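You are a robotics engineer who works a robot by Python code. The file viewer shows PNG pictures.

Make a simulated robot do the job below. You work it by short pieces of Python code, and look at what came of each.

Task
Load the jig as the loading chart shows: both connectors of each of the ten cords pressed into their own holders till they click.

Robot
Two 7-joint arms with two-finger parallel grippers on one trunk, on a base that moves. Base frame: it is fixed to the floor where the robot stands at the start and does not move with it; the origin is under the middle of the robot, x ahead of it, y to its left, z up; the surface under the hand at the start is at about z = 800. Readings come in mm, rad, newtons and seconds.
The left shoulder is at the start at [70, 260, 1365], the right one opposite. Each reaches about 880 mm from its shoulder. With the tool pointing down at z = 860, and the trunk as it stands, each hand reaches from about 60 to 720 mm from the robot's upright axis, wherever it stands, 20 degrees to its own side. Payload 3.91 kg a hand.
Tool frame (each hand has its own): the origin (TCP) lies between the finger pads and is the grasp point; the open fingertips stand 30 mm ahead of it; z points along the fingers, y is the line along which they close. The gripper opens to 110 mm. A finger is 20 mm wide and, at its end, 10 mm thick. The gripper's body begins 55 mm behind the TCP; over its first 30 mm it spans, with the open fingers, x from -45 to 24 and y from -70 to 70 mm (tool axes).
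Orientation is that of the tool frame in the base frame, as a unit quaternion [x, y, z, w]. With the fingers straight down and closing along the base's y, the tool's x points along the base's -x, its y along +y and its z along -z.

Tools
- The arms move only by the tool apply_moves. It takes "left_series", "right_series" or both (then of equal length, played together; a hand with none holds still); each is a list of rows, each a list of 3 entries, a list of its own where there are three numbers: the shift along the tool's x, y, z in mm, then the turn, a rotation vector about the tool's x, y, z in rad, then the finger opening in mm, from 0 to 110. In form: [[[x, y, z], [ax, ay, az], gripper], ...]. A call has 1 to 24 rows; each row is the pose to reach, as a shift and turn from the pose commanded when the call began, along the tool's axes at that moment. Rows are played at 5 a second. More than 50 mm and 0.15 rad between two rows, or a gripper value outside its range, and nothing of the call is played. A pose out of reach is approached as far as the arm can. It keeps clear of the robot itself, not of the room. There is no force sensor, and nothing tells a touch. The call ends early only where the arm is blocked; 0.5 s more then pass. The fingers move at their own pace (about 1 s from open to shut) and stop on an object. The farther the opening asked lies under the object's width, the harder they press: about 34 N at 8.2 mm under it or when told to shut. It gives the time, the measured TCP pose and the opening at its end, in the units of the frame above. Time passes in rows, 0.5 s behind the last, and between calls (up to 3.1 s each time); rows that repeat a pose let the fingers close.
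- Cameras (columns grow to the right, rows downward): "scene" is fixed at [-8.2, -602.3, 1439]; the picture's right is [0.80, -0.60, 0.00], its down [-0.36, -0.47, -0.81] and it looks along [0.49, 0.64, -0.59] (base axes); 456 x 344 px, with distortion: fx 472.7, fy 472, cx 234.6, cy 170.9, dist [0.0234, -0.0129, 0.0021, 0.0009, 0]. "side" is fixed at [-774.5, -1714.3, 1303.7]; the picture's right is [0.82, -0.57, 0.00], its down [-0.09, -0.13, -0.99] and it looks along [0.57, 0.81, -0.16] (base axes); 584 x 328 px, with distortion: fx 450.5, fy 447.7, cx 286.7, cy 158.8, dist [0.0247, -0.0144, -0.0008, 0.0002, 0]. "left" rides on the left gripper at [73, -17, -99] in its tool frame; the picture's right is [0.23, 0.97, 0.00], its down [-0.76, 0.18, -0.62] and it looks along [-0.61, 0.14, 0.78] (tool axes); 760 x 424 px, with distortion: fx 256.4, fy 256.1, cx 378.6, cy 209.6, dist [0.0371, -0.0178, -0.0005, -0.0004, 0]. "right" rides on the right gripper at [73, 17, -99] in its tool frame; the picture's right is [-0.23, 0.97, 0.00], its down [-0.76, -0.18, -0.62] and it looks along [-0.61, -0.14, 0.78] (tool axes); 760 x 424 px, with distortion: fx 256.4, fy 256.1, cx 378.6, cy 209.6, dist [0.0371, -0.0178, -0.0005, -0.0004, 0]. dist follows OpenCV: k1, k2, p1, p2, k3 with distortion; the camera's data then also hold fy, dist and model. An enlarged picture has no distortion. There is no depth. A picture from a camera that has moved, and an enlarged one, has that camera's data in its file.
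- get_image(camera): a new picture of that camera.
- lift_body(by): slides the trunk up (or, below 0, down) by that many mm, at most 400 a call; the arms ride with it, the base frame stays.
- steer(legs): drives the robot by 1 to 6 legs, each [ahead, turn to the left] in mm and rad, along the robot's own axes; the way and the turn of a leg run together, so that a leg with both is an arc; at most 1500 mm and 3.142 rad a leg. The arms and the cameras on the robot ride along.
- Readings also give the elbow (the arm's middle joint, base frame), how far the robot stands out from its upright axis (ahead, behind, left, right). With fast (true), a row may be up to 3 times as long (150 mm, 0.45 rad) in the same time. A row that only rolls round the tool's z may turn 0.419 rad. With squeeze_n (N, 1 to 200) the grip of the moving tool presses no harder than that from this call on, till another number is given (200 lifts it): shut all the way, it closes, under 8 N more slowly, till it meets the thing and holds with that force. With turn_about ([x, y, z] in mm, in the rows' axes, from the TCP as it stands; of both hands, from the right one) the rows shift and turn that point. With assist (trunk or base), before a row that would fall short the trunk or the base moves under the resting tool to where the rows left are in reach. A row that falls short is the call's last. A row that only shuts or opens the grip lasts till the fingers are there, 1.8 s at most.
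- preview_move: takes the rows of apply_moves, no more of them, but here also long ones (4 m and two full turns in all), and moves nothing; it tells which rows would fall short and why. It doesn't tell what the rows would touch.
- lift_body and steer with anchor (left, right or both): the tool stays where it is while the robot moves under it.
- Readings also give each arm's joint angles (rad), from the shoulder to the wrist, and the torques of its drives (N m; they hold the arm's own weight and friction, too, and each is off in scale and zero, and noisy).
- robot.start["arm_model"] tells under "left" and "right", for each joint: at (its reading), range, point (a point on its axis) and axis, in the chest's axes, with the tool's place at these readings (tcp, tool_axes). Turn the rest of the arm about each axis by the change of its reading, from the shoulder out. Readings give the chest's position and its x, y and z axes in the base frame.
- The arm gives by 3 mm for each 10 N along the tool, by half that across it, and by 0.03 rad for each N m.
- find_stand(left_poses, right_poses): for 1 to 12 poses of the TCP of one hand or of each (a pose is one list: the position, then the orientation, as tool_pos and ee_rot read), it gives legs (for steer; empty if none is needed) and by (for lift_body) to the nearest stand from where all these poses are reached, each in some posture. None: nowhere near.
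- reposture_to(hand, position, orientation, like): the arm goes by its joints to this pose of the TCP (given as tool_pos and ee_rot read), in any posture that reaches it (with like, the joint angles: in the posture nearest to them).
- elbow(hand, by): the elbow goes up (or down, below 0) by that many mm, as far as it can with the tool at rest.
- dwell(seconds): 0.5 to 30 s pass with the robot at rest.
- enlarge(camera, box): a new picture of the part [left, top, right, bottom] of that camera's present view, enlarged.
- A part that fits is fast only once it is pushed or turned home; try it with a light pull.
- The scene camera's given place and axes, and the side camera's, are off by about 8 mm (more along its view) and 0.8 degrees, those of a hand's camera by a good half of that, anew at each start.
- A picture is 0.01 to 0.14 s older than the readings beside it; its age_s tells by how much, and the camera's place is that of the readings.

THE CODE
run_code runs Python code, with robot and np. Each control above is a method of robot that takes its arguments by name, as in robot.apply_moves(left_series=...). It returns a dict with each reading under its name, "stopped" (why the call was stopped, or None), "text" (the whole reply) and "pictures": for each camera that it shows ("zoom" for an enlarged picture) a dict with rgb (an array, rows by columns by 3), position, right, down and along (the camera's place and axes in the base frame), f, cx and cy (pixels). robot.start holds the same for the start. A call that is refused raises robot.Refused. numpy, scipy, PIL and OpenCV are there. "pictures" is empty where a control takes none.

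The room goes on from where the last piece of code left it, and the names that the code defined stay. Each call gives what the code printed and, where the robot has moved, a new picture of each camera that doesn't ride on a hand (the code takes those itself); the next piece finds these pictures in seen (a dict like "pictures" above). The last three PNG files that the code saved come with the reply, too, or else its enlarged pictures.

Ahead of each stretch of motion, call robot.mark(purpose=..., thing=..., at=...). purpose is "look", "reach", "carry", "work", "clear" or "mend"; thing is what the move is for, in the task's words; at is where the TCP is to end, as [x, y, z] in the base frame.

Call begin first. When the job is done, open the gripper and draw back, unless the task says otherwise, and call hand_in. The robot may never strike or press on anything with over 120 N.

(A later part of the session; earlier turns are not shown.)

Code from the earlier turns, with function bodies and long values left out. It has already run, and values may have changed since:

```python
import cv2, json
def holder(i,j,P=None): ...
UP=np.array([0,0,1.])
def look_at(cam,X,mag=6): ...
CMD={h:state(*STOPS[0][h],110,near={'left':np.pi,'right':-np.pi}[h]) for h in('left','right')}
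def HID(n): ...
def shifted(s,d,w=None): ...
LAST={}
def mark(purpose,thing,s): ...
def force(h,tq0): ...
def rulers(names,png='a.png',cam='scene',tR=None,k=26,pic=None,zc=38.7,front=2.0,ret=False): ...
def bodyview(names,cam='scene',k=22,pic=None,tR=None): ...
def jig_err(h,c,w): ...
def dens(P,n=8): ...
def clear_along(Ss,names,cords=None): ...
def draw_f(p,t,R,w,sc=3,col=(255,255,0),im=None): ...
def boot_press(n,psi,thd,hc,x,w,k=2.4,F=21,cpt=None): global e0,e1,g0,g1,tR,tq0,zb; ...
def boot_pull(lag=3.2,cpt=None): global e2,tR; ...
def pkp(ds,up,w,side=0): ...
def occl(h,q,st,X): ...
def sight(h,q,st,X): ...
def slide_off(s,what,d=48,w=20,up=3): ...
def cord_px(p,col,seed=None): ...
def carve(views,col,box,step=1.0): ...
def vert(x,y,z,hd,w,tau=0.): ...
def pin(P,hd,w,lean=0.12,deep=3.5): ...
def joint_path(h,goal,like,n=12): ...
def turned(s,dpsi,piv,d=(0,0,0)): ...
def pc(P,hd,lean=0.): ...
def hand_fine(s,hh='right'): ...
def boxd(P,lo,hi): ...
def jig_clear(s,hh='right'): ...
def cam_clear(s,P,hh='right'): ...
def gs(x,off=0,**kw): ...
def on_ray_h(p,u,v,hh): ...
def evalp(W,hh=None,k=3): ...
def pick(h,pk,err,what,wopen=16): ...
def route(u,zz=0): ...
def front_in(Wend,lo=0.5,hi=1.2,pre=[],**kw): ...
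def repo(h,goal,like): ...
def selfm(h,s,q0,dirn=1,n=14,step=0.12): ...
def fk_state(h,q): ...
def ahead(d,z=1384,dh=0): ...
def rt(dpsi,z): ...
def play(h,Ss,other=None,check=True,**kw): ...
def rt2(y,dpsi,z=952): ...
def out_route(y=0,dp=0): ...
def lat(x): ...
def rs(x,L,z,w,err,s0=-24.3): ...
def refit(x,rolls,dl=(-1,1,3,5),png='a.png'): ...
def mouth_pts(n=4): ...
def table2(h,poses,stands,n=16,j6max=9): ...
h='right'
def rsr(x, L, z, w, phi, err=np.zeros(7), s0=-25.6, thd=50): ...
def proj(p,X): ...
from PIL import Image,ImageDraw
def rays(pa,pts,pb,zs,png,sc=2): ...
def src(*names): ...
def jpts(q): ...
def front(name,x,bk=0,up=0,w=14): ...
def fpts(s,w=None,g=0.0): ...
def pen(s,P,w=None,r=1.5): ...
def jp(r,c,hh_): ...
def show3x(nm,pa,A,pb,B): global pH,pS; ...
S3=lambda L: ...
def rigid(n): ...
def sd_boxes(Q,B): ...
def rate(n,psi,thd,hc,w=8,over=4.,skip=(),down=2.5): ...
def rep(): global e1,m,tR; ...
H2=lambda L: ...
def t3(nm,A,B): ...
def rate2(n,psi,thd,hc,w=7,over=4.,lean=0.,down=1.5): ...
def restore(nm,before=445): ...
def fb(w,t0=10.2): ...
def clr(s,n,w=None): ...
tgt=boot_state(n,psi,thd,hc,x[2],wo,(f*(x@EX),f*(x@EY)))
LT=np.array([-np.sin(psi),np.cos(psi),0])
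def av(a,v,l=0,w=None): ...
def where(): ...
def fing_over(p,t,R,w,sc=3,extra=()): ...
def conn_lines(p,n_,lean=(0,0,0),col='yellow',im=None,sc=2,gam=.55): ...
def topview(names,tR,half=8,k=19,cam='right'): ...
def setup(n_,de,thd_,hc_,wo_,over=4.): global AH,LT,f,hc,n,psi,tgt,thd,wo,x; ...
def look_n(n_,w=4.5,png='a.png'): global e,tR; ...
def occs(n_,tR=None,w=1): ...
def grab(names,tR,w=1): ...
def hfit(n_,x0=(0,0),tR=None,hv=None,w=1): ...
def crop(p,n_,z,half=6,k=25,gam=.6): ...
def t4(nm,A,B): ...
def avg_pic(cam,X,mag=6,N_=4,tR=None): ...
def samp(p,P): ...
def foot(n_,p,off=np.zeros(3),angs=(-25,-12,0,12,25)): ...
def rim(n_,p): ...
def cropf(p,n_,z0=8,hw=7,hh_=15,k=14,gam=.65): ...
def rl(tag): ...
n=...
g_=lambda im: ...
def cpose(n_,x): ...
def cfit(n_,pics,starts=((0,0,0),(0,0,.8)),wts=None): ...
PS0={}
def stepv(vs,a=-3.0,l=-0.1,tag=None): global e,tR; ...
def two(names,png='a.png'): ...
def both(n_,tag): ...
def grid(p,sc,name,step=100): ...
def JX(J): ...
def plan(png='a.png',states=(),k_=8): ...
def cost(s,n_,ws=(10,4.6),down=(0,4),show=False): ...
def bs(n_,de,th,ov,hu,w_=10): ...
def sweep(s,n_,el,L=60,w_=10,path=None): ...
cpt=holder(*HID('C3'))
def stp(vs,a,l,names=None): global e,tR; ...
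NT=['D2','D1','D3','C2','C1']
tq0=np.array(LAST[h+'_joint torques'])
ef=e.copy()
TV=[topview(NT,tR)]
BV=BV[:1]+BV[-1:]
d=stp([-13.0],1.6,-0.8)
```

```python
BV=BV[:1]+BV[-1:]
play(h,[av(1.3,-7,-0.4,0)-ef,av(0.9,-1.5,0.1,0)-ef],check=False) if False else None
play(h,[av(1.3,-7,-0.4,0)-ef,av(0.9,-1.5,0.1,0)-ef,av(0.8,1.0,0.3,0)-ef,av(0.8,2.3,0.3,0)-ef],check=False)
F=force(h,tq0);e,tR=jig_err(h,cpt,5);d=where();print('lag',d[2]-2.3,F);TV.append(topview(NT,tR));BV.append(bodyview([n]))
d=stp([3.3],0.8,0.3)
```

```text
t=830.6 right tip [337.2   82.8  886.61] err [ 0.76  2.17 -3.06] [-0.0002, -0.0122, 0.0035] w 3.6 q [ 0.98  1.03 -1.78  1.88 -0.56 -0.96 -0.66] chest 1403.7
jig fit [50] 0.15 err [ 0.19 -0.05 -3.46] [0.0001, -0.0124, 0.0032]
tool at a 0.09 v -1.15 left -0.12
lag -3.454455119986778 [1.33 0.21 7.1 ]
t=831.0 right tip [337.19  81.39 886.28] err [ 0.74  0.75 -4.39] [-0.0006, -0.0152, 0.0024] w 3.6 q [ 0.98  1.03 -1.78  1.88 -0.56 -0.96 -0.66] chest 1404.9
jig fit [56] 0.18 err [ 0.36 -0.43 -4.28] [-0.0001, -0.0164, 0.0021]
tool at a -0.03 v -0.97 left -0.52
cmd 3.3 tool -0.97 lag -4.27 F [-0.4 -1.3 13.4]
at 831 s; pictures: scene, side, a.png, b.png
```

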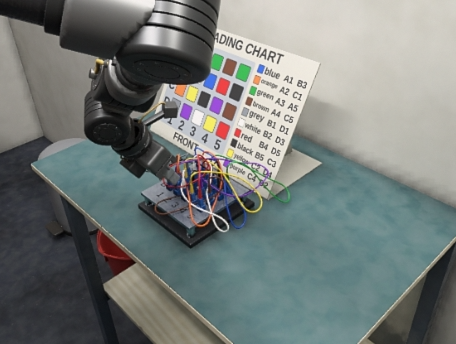

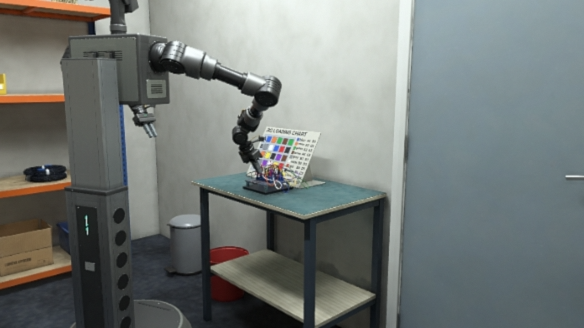

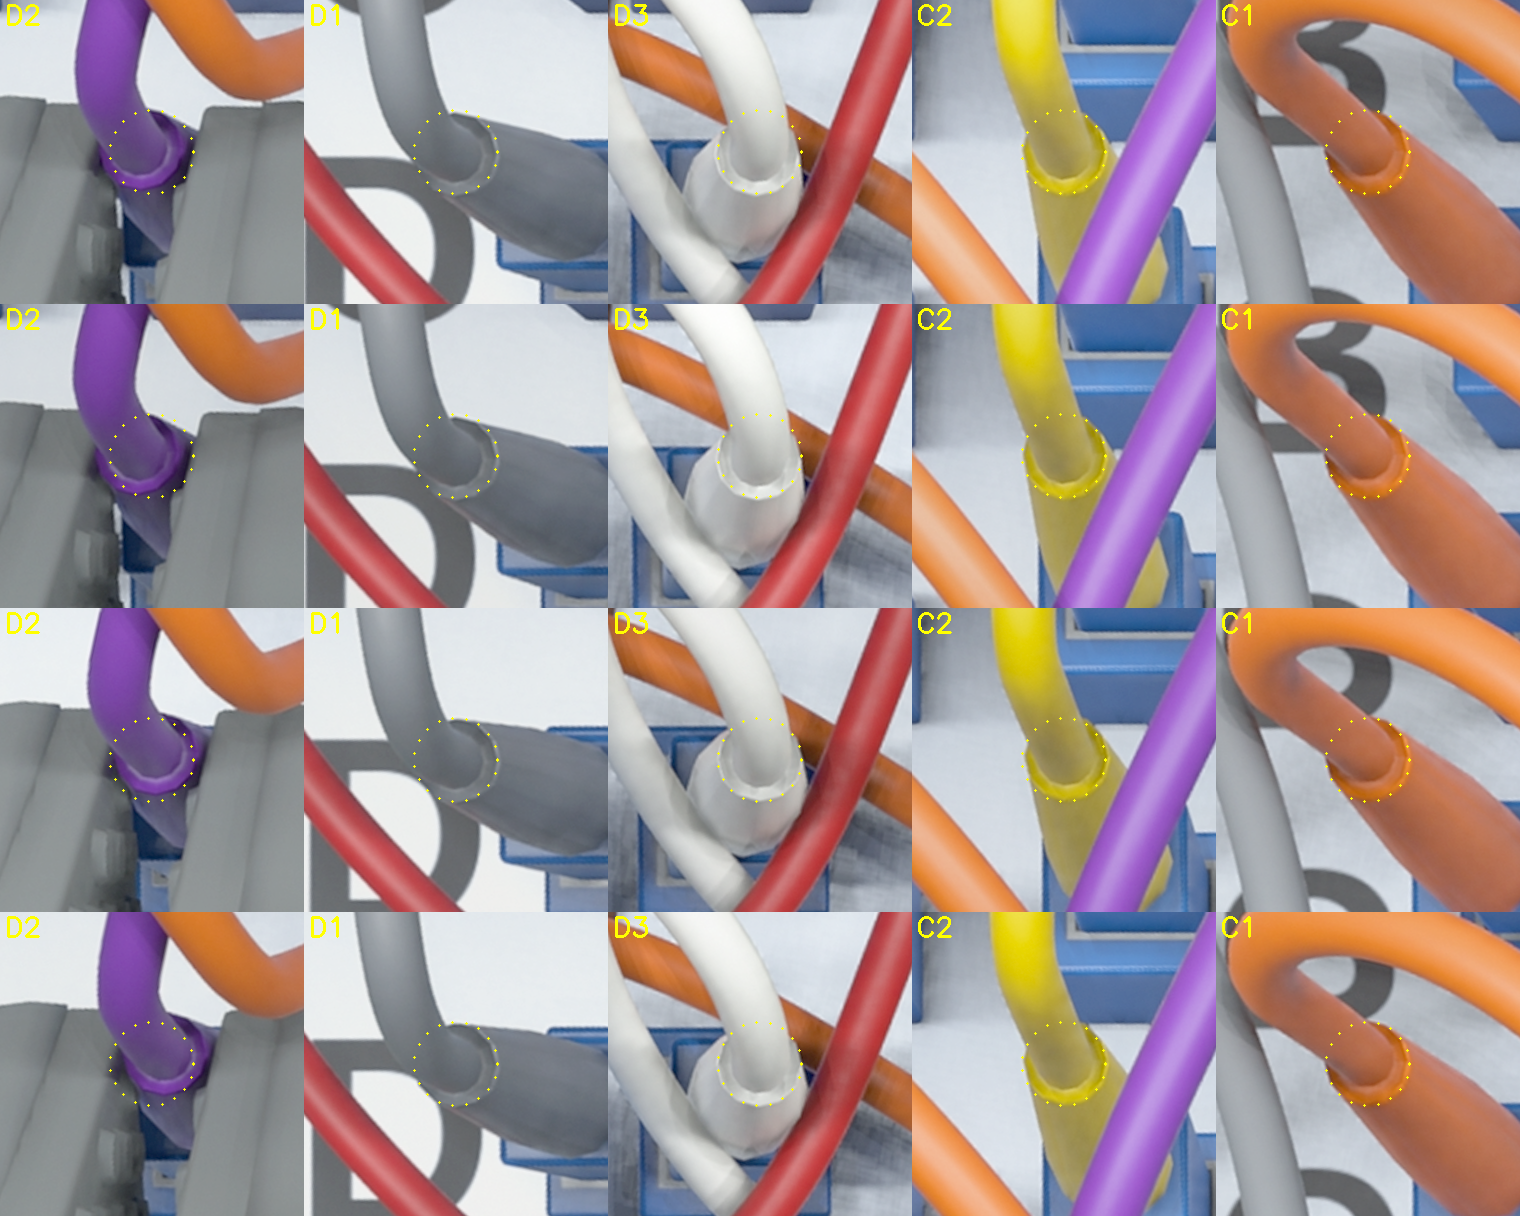

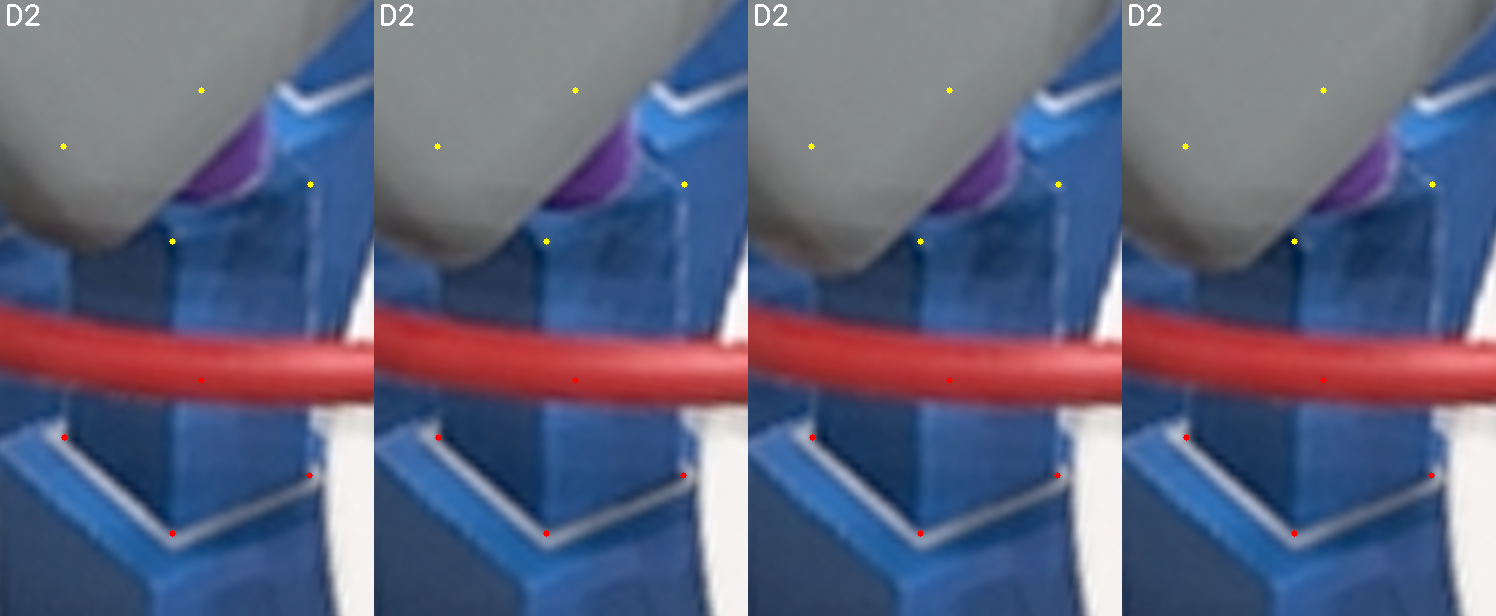

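```python
BV=BV[:1]+BV[-1:]
mark('clear','purple connector',av(14,13,0))
s_=av(0.9,-1.3,0.1,0)-ef
play(h,[s_],check=False)
play(h,[s_,s_],check=False,squeeze_n=1)
print(force(h,tq0));e,tR=jig_err(h,cpt,5);d=where();TV.append(topview(NT,tR));BV.append(bodyview([n]))
play(h,[av(a_,v_,0.1,0)-ef for a_,v_ in((0.9,0.8),(1.5,3.8),(3.8,7.2),(8.5,10.5),(14,12))],check=False)
e,tR=jig_err(h,cpt,2);d=where();TV.append(topview(NT,tR));BV.append(bodyview([n]))
Image.fromarray(np.vstack(TV[-3:])).save('a.png');Image.fromarray(np.hstack(BV[-4:])).save('b.png')
Image.fromarray(g_(rulers(['D2','D1','C1','C2','D3','D4','D5','C4','C5','B5'],ret=True))).save('c.png')
```

```text
t=831.6 right tip [337.41  81.47 886.95] err [1.04 1.05 0.88] [-0.0014, -0.0041, -0.0024] w 3.6 q [ 0.97  1.03 -1.78  1.87 -0.55 -0.97 -0.67] chest 1404.6
t=832.8 right tip [336.74  81.74 886.22] err [0.37 1.31 0.15] [-0.0017, -0.0054, 0.0023] w 4.6 q [ 0.97  1.03 -1.78  1.87 -0.55 -0.97 -0.67] chest 1404.4
[-1.46 -0.12 -0.8 ]
jig fit [53] 0.2 err [-0.15  0.13  0.42] [-0.0034, -0.0065, 0.0023]
tool at a 0.51 v -0.87 left -0.11
t=834.4 right tip [322.7   79.89 898.73] err [-0.67  1.03 -0.64] [-0.002, -0.0097, 0.0038] w 0.0 q [ 0.98  1.04 -1.76  1.94 -0.63 -1.   -0.61] chest 1402.8
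jig fit [53] 0.23 err [-0.28  0.45  0.  ] [-0.0028, -0.0098, 0.0031]
tool at a 13.70 v 12.01 left 0.23
at 834 s; pictures: scene, side, a.png, b.png, c.png
```

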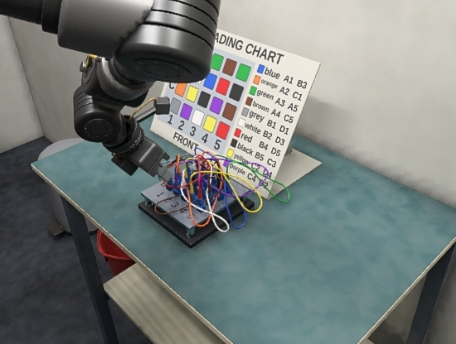

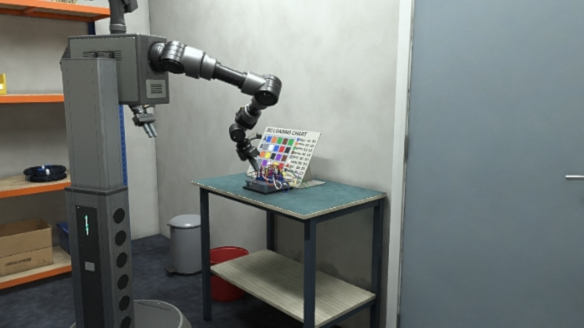

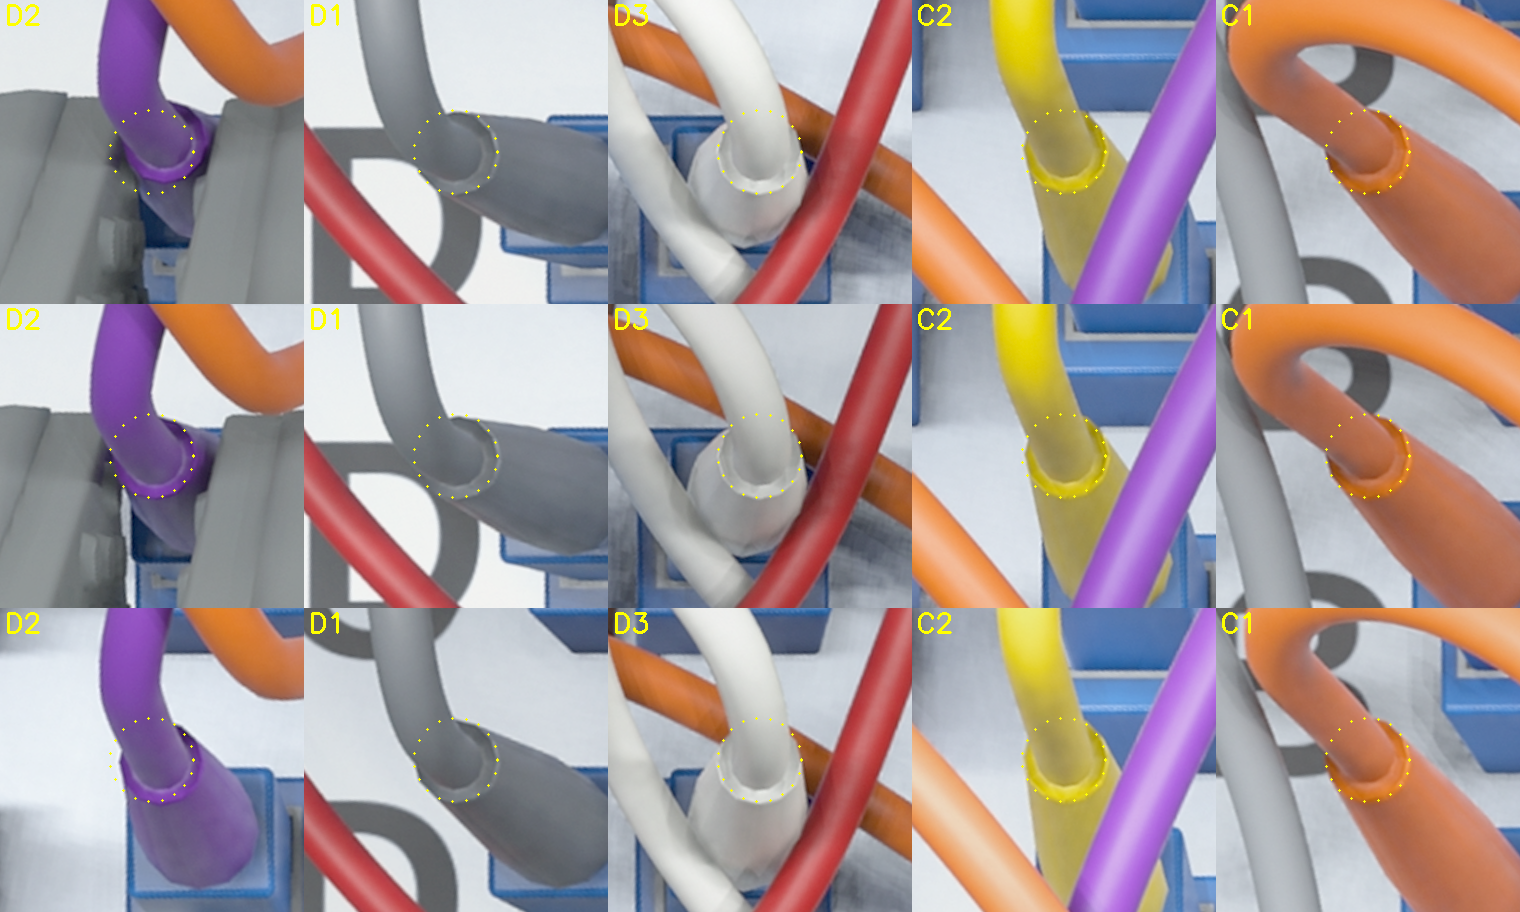

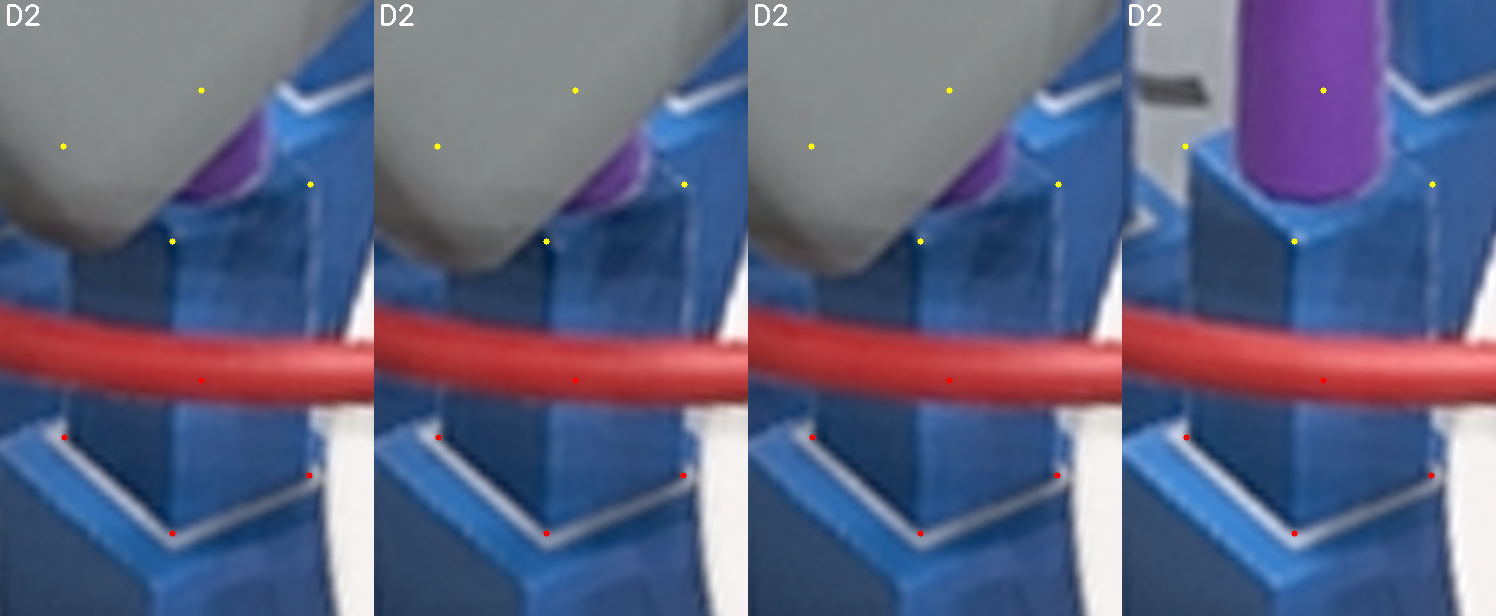

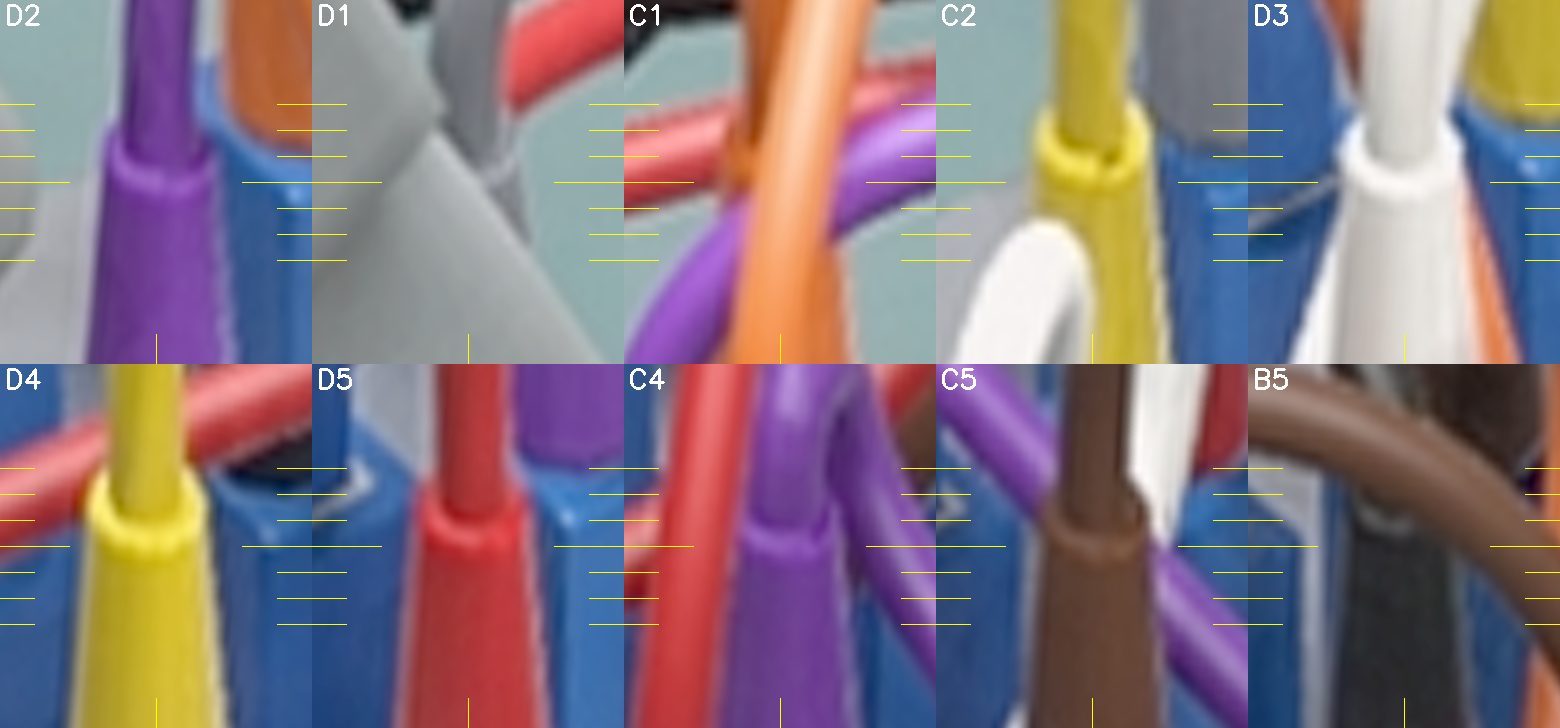

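```python
def rect(p,n_,zc,hw=7,hh=7,k=26):
    X=holder(*HID(n_))+zc*UP;v=p['position']-X;v[2]=0;v/=np.linalg.norm(v);sd=np.cross(UP,v);g=np.mgrid[-hh:hh:1/k,-hw:hw:1/k];P=X[None]+g[1].reshape(-1,1)*sd-g[0].reshape(-1,1)*UP
    uv=proj(p,P).astype(np.float32).reshape(g.shape[1:]+(2,));return cv2.remap(p['rgb'],uv[...,0],uv[...,1],cv2.INTER_CUBIC)
def regi(a,b,box,k=26,m=40):
    x0,y0,x1,y1=[int(v*k) for v in box];f=lambda im:cv2.GaussianBlur(im.astype(np.float32),(0,0),2)-cv2.GaussianBlur(im.astype(np.float32),(0,0),14)
    A,B=f(a),f(b);r=cv2.matchTemplate(B[y0-m:y1+m,x0-m:x1+m],A[y0:y1,x0:x1],cv2.TM_CCOEFF_NORMED);j,i=np.unravel_index(r.argmax(),r.shape);return round((i-m)/k,2),round(-(j-m)/k,2),round(float(r.max()),2)
ims=[]
for n_ in ['D2','D4','C4','D5','C5','D3','C2']:
    p1=look_at('scene',holder(*HID(n_))+20*UP);row=[]
    for zc,box in((38.7,(4.6,5.0,9.4,9.5)),(16.5,(3.2,6.0,10.8,12.0))):
        a_,b_=rect(PS0[n_],n_,zc),rect(p1,n_,zc);row.append(regi(a_,b_,box))
        if n_ in('D2','D4'): ims+=[np.vstack([g_(a_),g_(b_)])]
    print(n_,row)
Image.fromarray(np.hstack(ims)).save('a.png')
```

```text
D2 [(np.float64(0.08), np.float64(-0.35), 0.83), (np.float64(0.08), np.float64(-0.27), 0.81)]
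D4 [(np.float64(-0.62), np.float64(0.15), 0.73), (np.float64(-0.23), np.float64(0.08), 0.86)]
C4 [(np.float64(-0.19), np.float64(0.27), 0.64), (np.float64(-0.12), np.float64(-0.15), 0.51)]
D5 [(np.float64(-0.5), np.float64(0.12), 0.37), (np.float64(1.46), np.float64(-0.08), 0.89)]
C5 [(np.float64(0.04), np.float64(0.08), 0.95), (np.float64(-0.04), np.float64(0.04), 0.95)]
D3 [(np.float64(-0.08), np.float64(0.23), 0.79), (np.float64(0.0), np.float64(0.0), 0.72)]
C2 [(np.float64(0.04), np.float64(0.08), 0.92), (np.float64(-0.04), np.float64(0.08), 0.9)]
at 834 s; pictures: a.png
```

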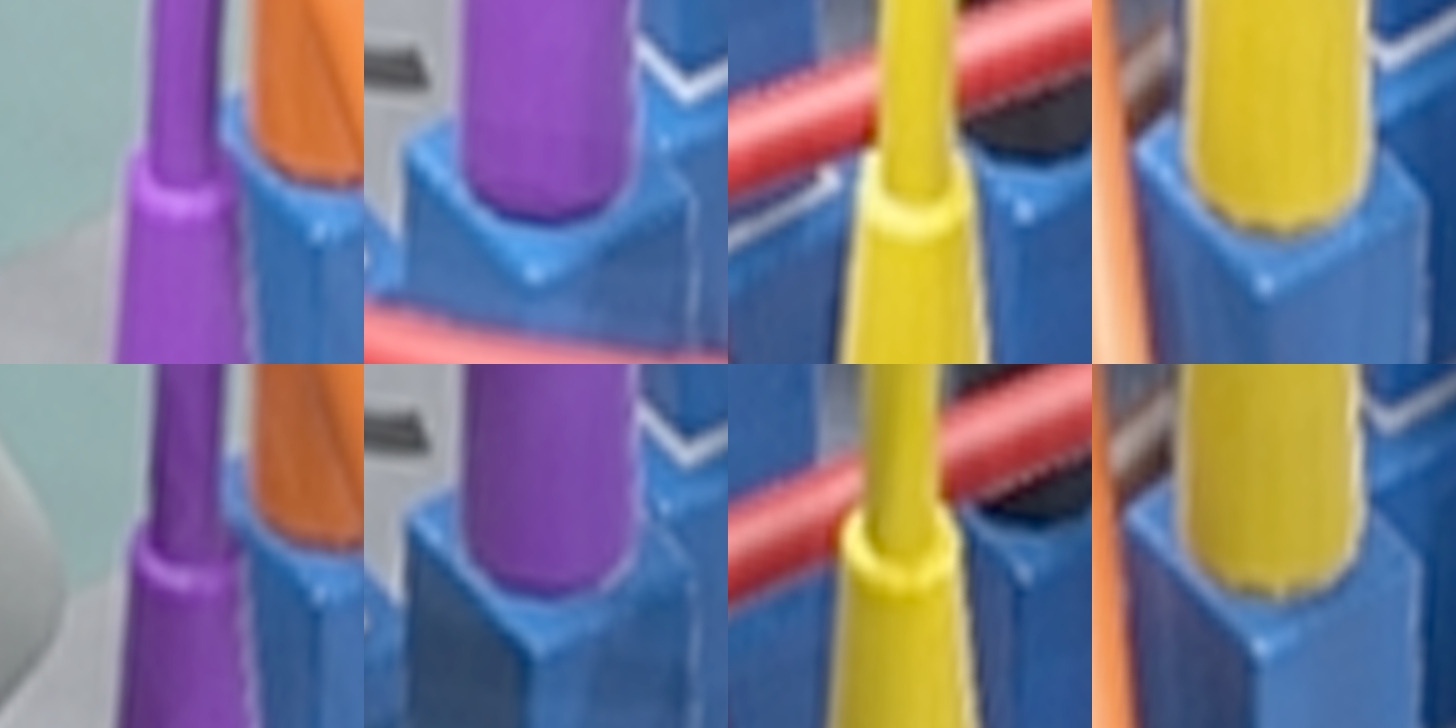

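```python
mark('work','purple connector in D2',tgt)
play(h,[av(a_,v_,0.0,9.5)-ef for a_,v_ in((15,11),(14.5,9),(13,6),(10,3.3),(6,1.5),(2.5,0.5),(0.6,0.1),(0.1,0))],squeeze_n=200)
e,tR=jig_err(h,cpt,9.5);d0_=where();BV=[bodyview(['D2'])];TV=[topview(NT,tR)]
s0_=shifted(CMD[h],-(d0_@LT+0.3)*LT)
play(h,[s0_,shifted(s0_,0,0)],check=False)
tq0=np.array(LAST[h+'_joint torques'])
e,tR=jig_err(h,cpt,5);d=where();dp=d.copy();print('ef',ef[:3])
TV.append(topview(NT,tR));BV.append(bodyview(['D2']))
d=stp([dp[2]+1.8,dp[2]+3.3],0.8,0.2)
if d[2]-dp[2]<0.6: d=stp([dp[2]+4.4],0.8,0.3)
```

```text
t=836.3 right tip [338.83  80.62 886.13] err [ 1.66  0.2  -1.24] [-0.0021, -0.0094, 0.004] w 9.8 q [ 0.99  1.03 -1.79  1.88 -0.56 -0.96 -0.66] chest 1402.4
jig fit [59] 0.18 err [ 0.1  -0.62 -0.29] [-0.003, -0.0103, 0.0031]
tool at a -0.45 v -0.28 left -0.98
t=837.0 right tip [338.33  80.54 887.52] err [ 1.24 -0.56  0.15] [-0.0023, -0.0116, 0.0038] w 3.3 q [ 0.99  1.03 -1.79  1.88 -0.57 -0.96 -0.65] chest 1402.3
jig fit [55] 0.15 err [-0.31 -0.79  0.32] [-0.0026, -0.0123, 0.003]
tool at a -0.02 v 0.33 left -0.41
ef [-0.56  0.29 -0.01]
t=837.9 right tip [337.08  80.64 888.15] err [ 0.62  0.11 -2.85] [-0.0007, -0.0082, 0.0047] w 3.3 q [ 0.99  1.03 -1.79  1.88 -0.55 -0.96 -0.66] chest 1404.0
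jig fit [51] 0.16 err [ 0.24 -0.37 -3.11] [-0.0011, -0.0094, 0.0053]
tool at a 0.08 v 0.53 left -0.55
cmd 3.6 tool 0.53 lag -3.10 F [-2.1 -1.7  8.8]
t=838.3 right tip [338.9   81.46 889.38] err [ 2.46  0.82 -2.73] [-0.0017, -0.0094, 0.0063] w 3.3 q [ 0.99  1.03 -1.79  1.89 -0.56 -0.96 -0.66] chest 1404.0
jig fit [50] 0.16 err [ 0.27 -0.57 -3.32] [-0.0012, -0.0101, 0.0066]
tool at a 0.08 v 1.43 left -0.65
cmd 4.7 tool 1.43 lag -3.31 F [-2.4 -2.5 10.4]
at 838 s; pictures: scene, side, a.png, b.png
```

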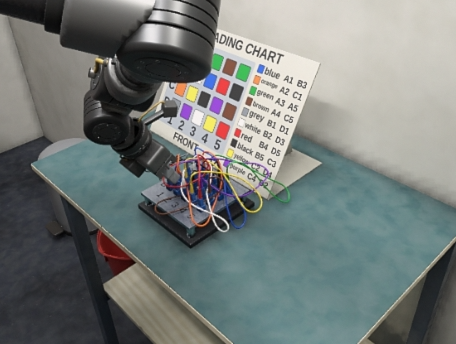

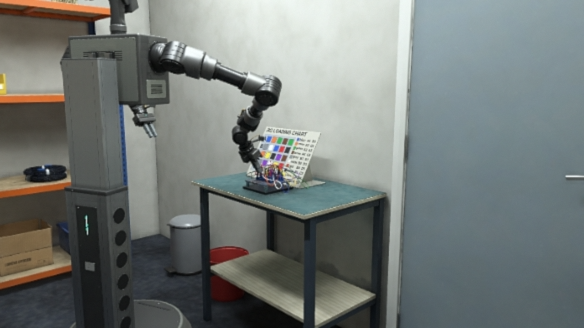

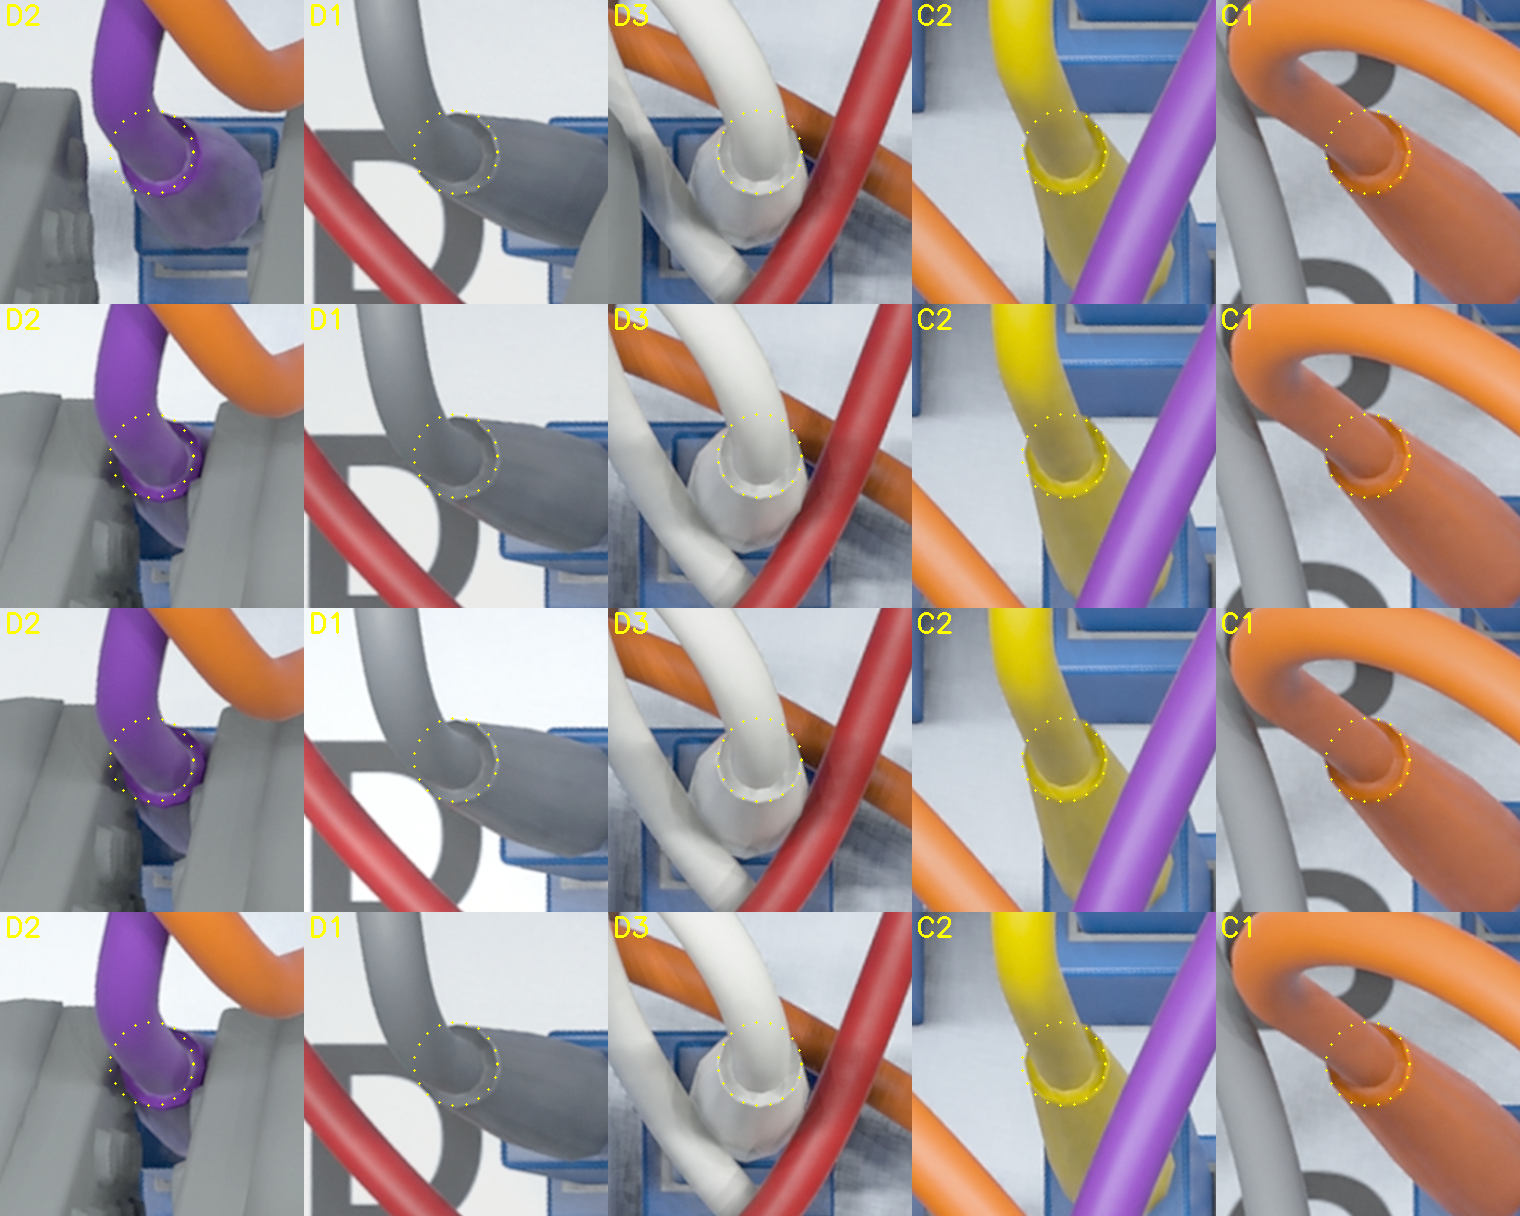

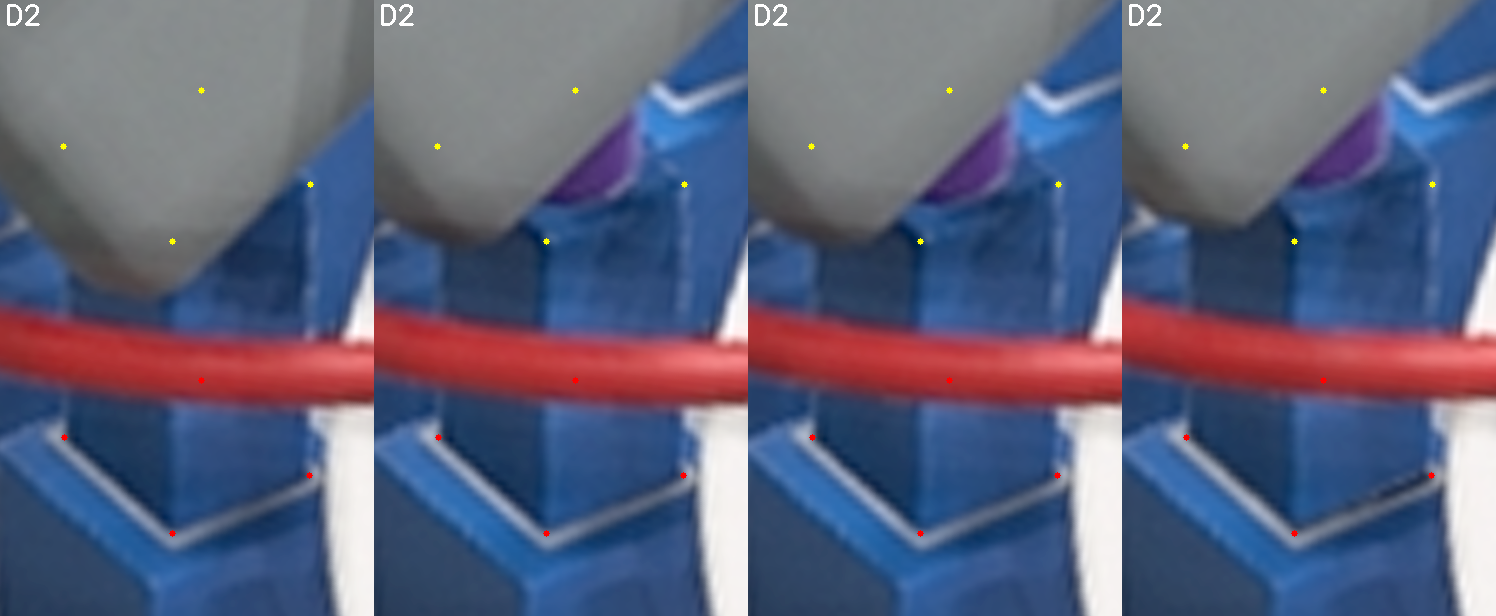

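```python
mark('mend','purple connector in D2',av(0,-1,0))
BV=BV[1:2]
play(h,[av(0.8,1.5,0.1,0)-ef,av(0.9,-2.5,-0.1,0)-ef],check=False) if False else None
play(h,[av(a_,v_,l_,0)-ef for a_,v_,l_ in((0.8,1.5,0.1),(0.9,-2.5,-0.1),(1.2,-6.5,-0.5),(1.6,-10,-1.0),(1.8,-12.6,-1.3),(1.8,-13,-1.3))],check=False)
F=force(h,tq0);e,tR=jig_err(h,cpt,5);d=where();print('lag',d[2]+13,F);TV=[topview(NT,tR)];BV.append(bodyview([n]))
Image.fromarray(np.vstack(TV[-3:])).save('a.png');Image.fromarray(np.hstack(BV[-4:])).save('b.png')
```

```text
t=839.8 right tip [336.72  81.41 885.02] err [ 1.08  2.49 10.65] [-0.0061, 0.0229, 0.0065] w 4.2 q [ 0.97  1.03 -1.81  1.87 -0.47 -0.99 -0.71] chest 1404.7
jig fit [54] 0.18 err [-0.31  1.47 10.19] [-0.0066, 0.0223, 0.0064]
tool at a 1.40 v -2.80 left -0.16
lag 10.19895569473465 [ -1.89   0.62 -22.65]
at 840 s; pictures: scene, side, a.png, b.png
```

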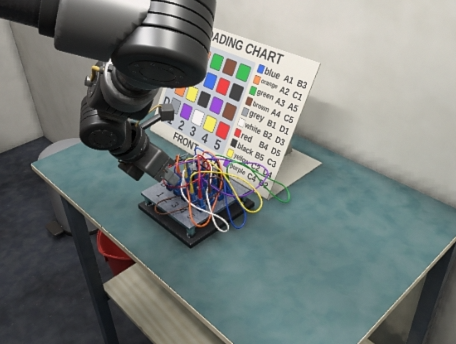

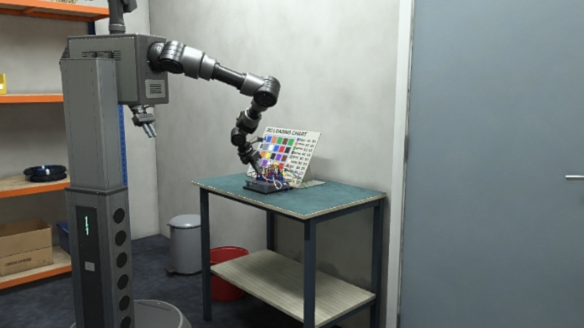

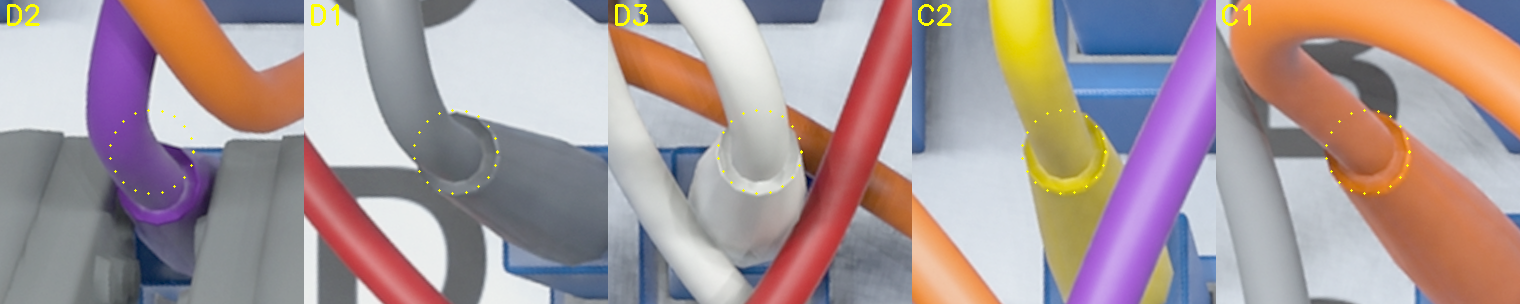

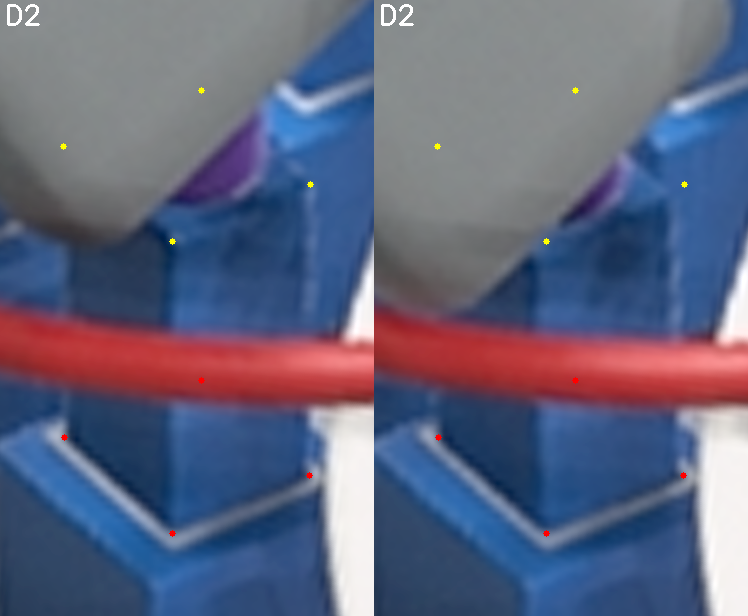

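```python
d=stp([-13.6,-14.0],0.5,-0.85)
vb=d[2]
play(h,[av(0.3,vb-6,-0.3,0)-ef,av(0.2,vb-1.5,0.3,0)-ef,av(0.2,vb-0.2,0.4,0)-ef],check=False)
F=force(h,tq0);e,tR=jig_err(h,cpt,5);d=where();print('lag',d[2]-vb+0.2,F);TV.append(topview(NT,tR));BV.append(bodyview([n]))
Image.fromarray(np.vstack(TV[-3:])).save('a.png');Image.fromarray(np.hstack(BV[-4:])).save('b.png')
```

```text
t=840.5 right tip [337.68  81.59 884.33] err [ 0.8   2.06 10.96] [-0.0076, 0.0225, 0.0072] w 4.2 q [ 0.97  1.02 -1.81  1.87 -0.47 -0.99 -0.71] chest 1404.6
jig fit [53] 0.2 err [-0.71  1.15 10.31] [-0.0064, 0.0218, 0.0054]
tool at a 0.54 v -3.68 left 0.02
cmd -14.0 tool -3.68 lag 10.32 F [ -0.7   0.5 -22.9]
t=841.4 right tip [337.04  81.06 883.01] err [ 0.01  0.25 -0.48] [-0.0037, 0.002, 0.0044] w 4.0 q [ 0.97  1.03 -1.8   1.87 -0.52 -0.97 -0.69] chest 1403.6
jig fit [55] 0.21 err [-0.49 -0.29  0.36] [-0.0031, 0.001, 0.0043]
tool at a 0.19 v -3.51 left -0.18
lag 0.3702856548863565 [-3.18 -0.59 -0.1 ]
at 841 s; pictures: scene, side, a.png, b.png
```

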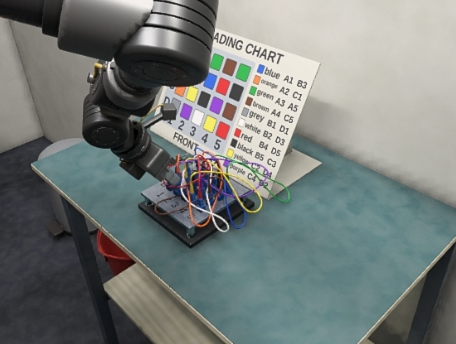

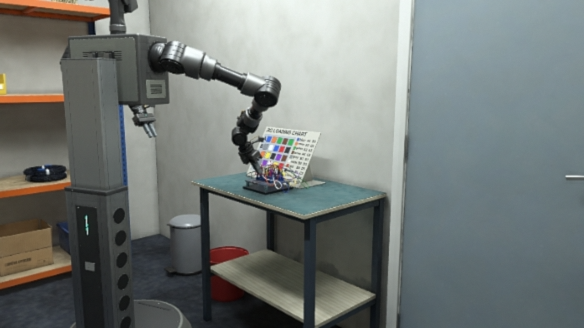

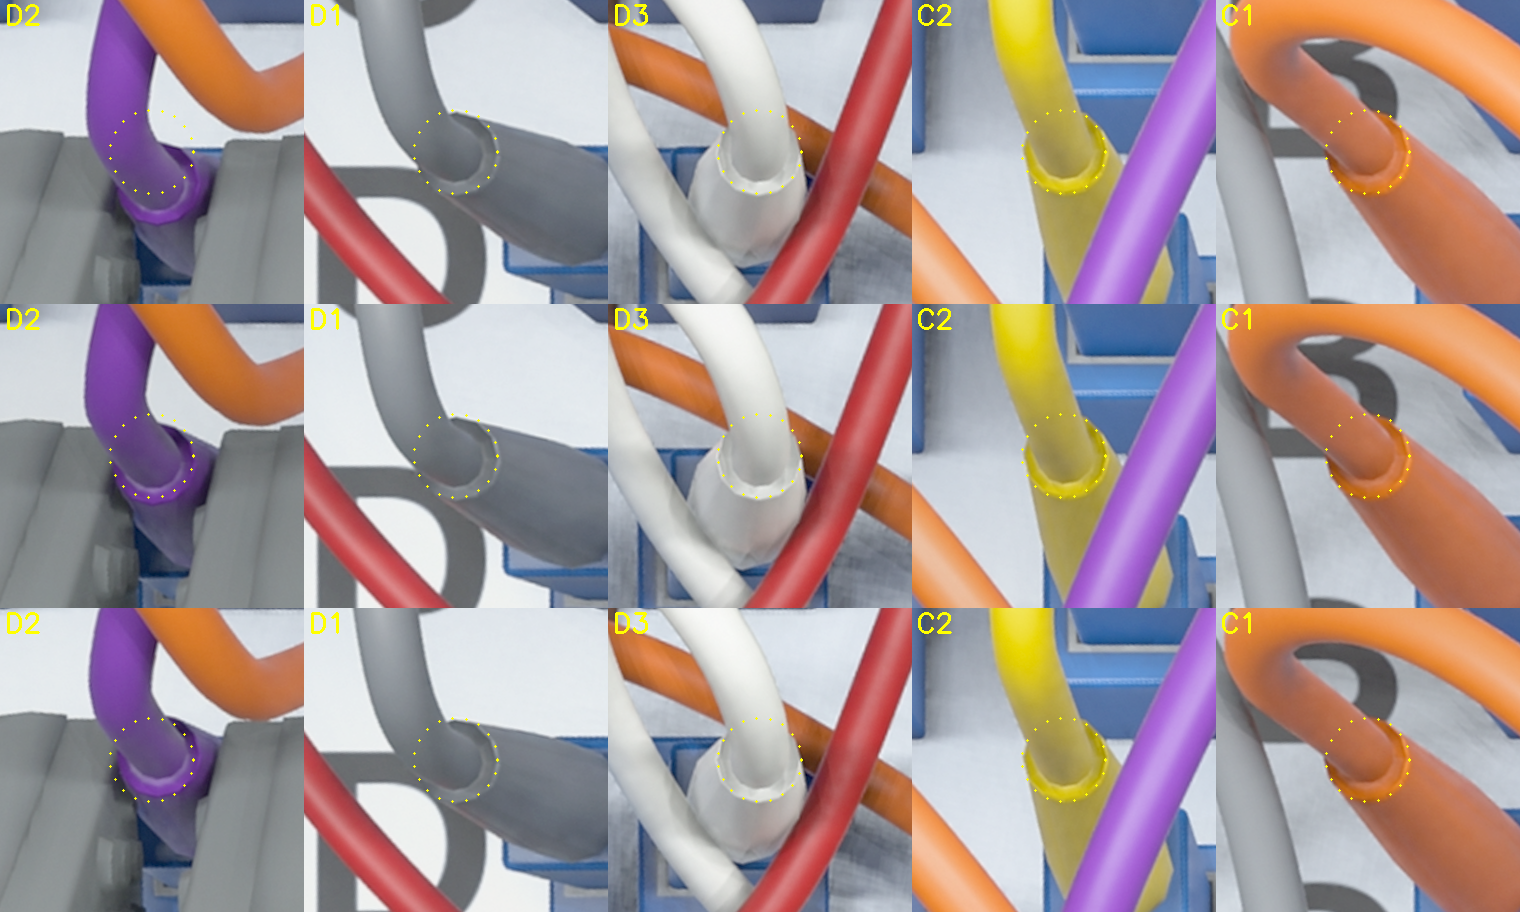

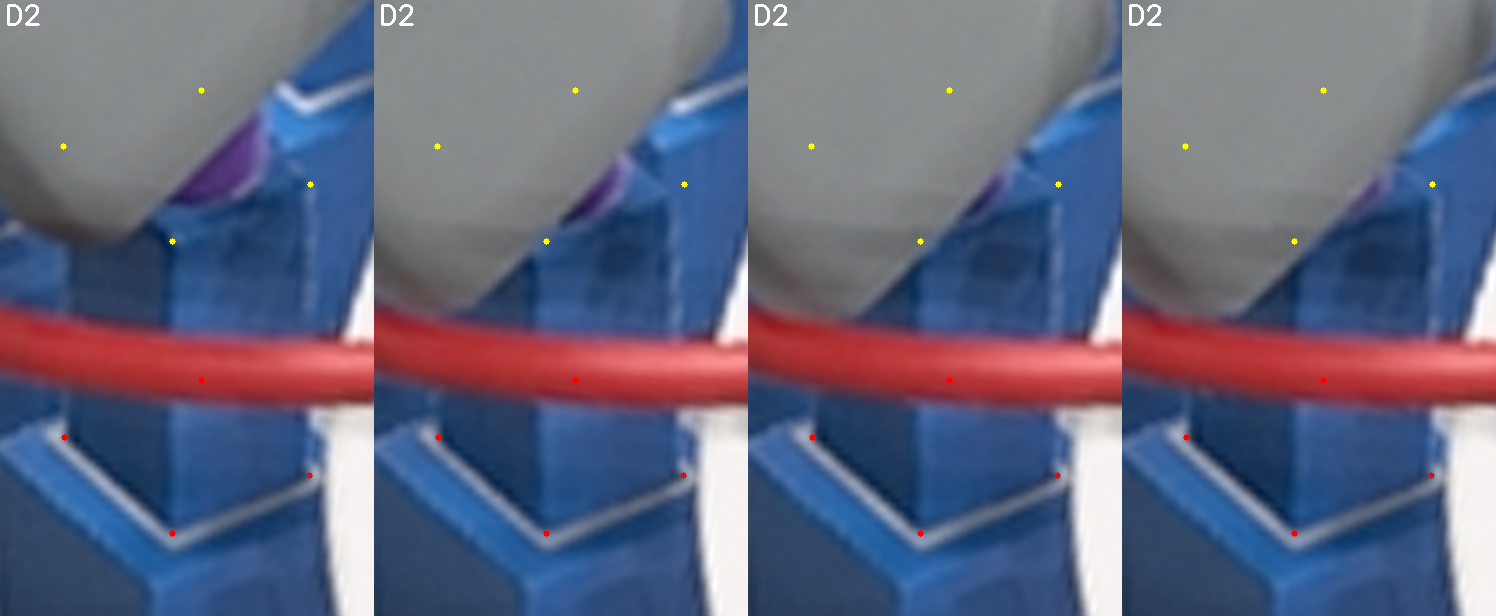

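```python
mark('clear','purple connector',av(14,6,0))
s_=CMD[h].copy()
play(h,[s_,s_],check=False,squeeze_n=1)
play(h,[shifted(s_,0,8.6)],check=False)
e,tR=jig_err(h,cpt,8.5);d=where();TV.append(topview(NT,tR));BV.append(bodyview([n]))
play(h,[av(a_,v_,0.4,8.6)-ef for a_,v_ in((2,-3),(6,-1),(11,3),(15,8),(17,11))],check=False,squeeze_n=200)
e,tR=jig_err(h,cpt,8.5);d=where();TV.append(topview(NT,tR));BV.append(bodyview([n]))
Image.fromarray(np.vstack(TV[-3:])).save('a.png');Image.fromarray(np.hstack(BV[-4:])).save('b.png')
def cmp0(names,ref=None):
    ref=ref or PS0;out={}
    for n_ in names:
        p1=look_at('scene',holder(*HID(n_))+20*UP);out[n_]=p1
        print(n_,[tuple(float(v) for v in regi(rect(ref[n_],n_,zc),rect(p1,n_,zc),box)) for zc,box in((38.7,(4.6,5.0,9.4,9.5)),(16.5,(3.2,6.0,10.8,12.0)))])
    return out
_=cmp0(['D2','C2','C5','D3'])
```

```text
t=842.2 right tip [336.38  81.34 882.99] err [-0.64  0.53 -0.5 ] [-0.0053, 0.0007, 0.0037] w 5.0 q [ 0.97  1.03 -1.79  1.87 -0.52 -0.98 -0.68] chest 1403.8
t=843.9 right tip [336.4   82.09 881.78] err [-0.63  1.29 -1.71] [-0.0043, -0.005, -0.0007] w 8.4 q [ 0.97  1.02 -1.79  1.87 -0.54 -0.97 -0.67] chest 1403.9
jig fit [56] 0.16 err [-1.16  0.14 -0.39] [-0.003, -0.0055, -0.0007]
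tool at a 0.81 v -4.27 left 0.32
t=845.2 right tip [320.08  79.05 899.09] err [-0.26  0.25  0.72] [-0.0005, -0.0053, 0.0003] w 8.4 q [ 0.98  1.04 -1.77  1.95 -0.62 -1.02 -0.6 ] chest 1403.9
jig fit [50] 0.16 err [-0.26 -0.07  0.2 ] [-0.0024, -0.0059, 0.0006]
tool at a 16.74 v 11.21 left 0.01
D2 [(-0.31, -0.58, 0.83), (-0.12, -0.73, 0.83)]
C2 [(0.04, 0.08, 0.93), (-0.04, 0.04, 0.93)]
C5 [(0.0, 0.08, 0.95), (-0.04, 0.04, 0.95)]
D3 [(-0.08, 0.19, 0.82), (-0.04, 1.54, 0.21)]
at 845 s; pictures: scene, side, a.png, b.png
```

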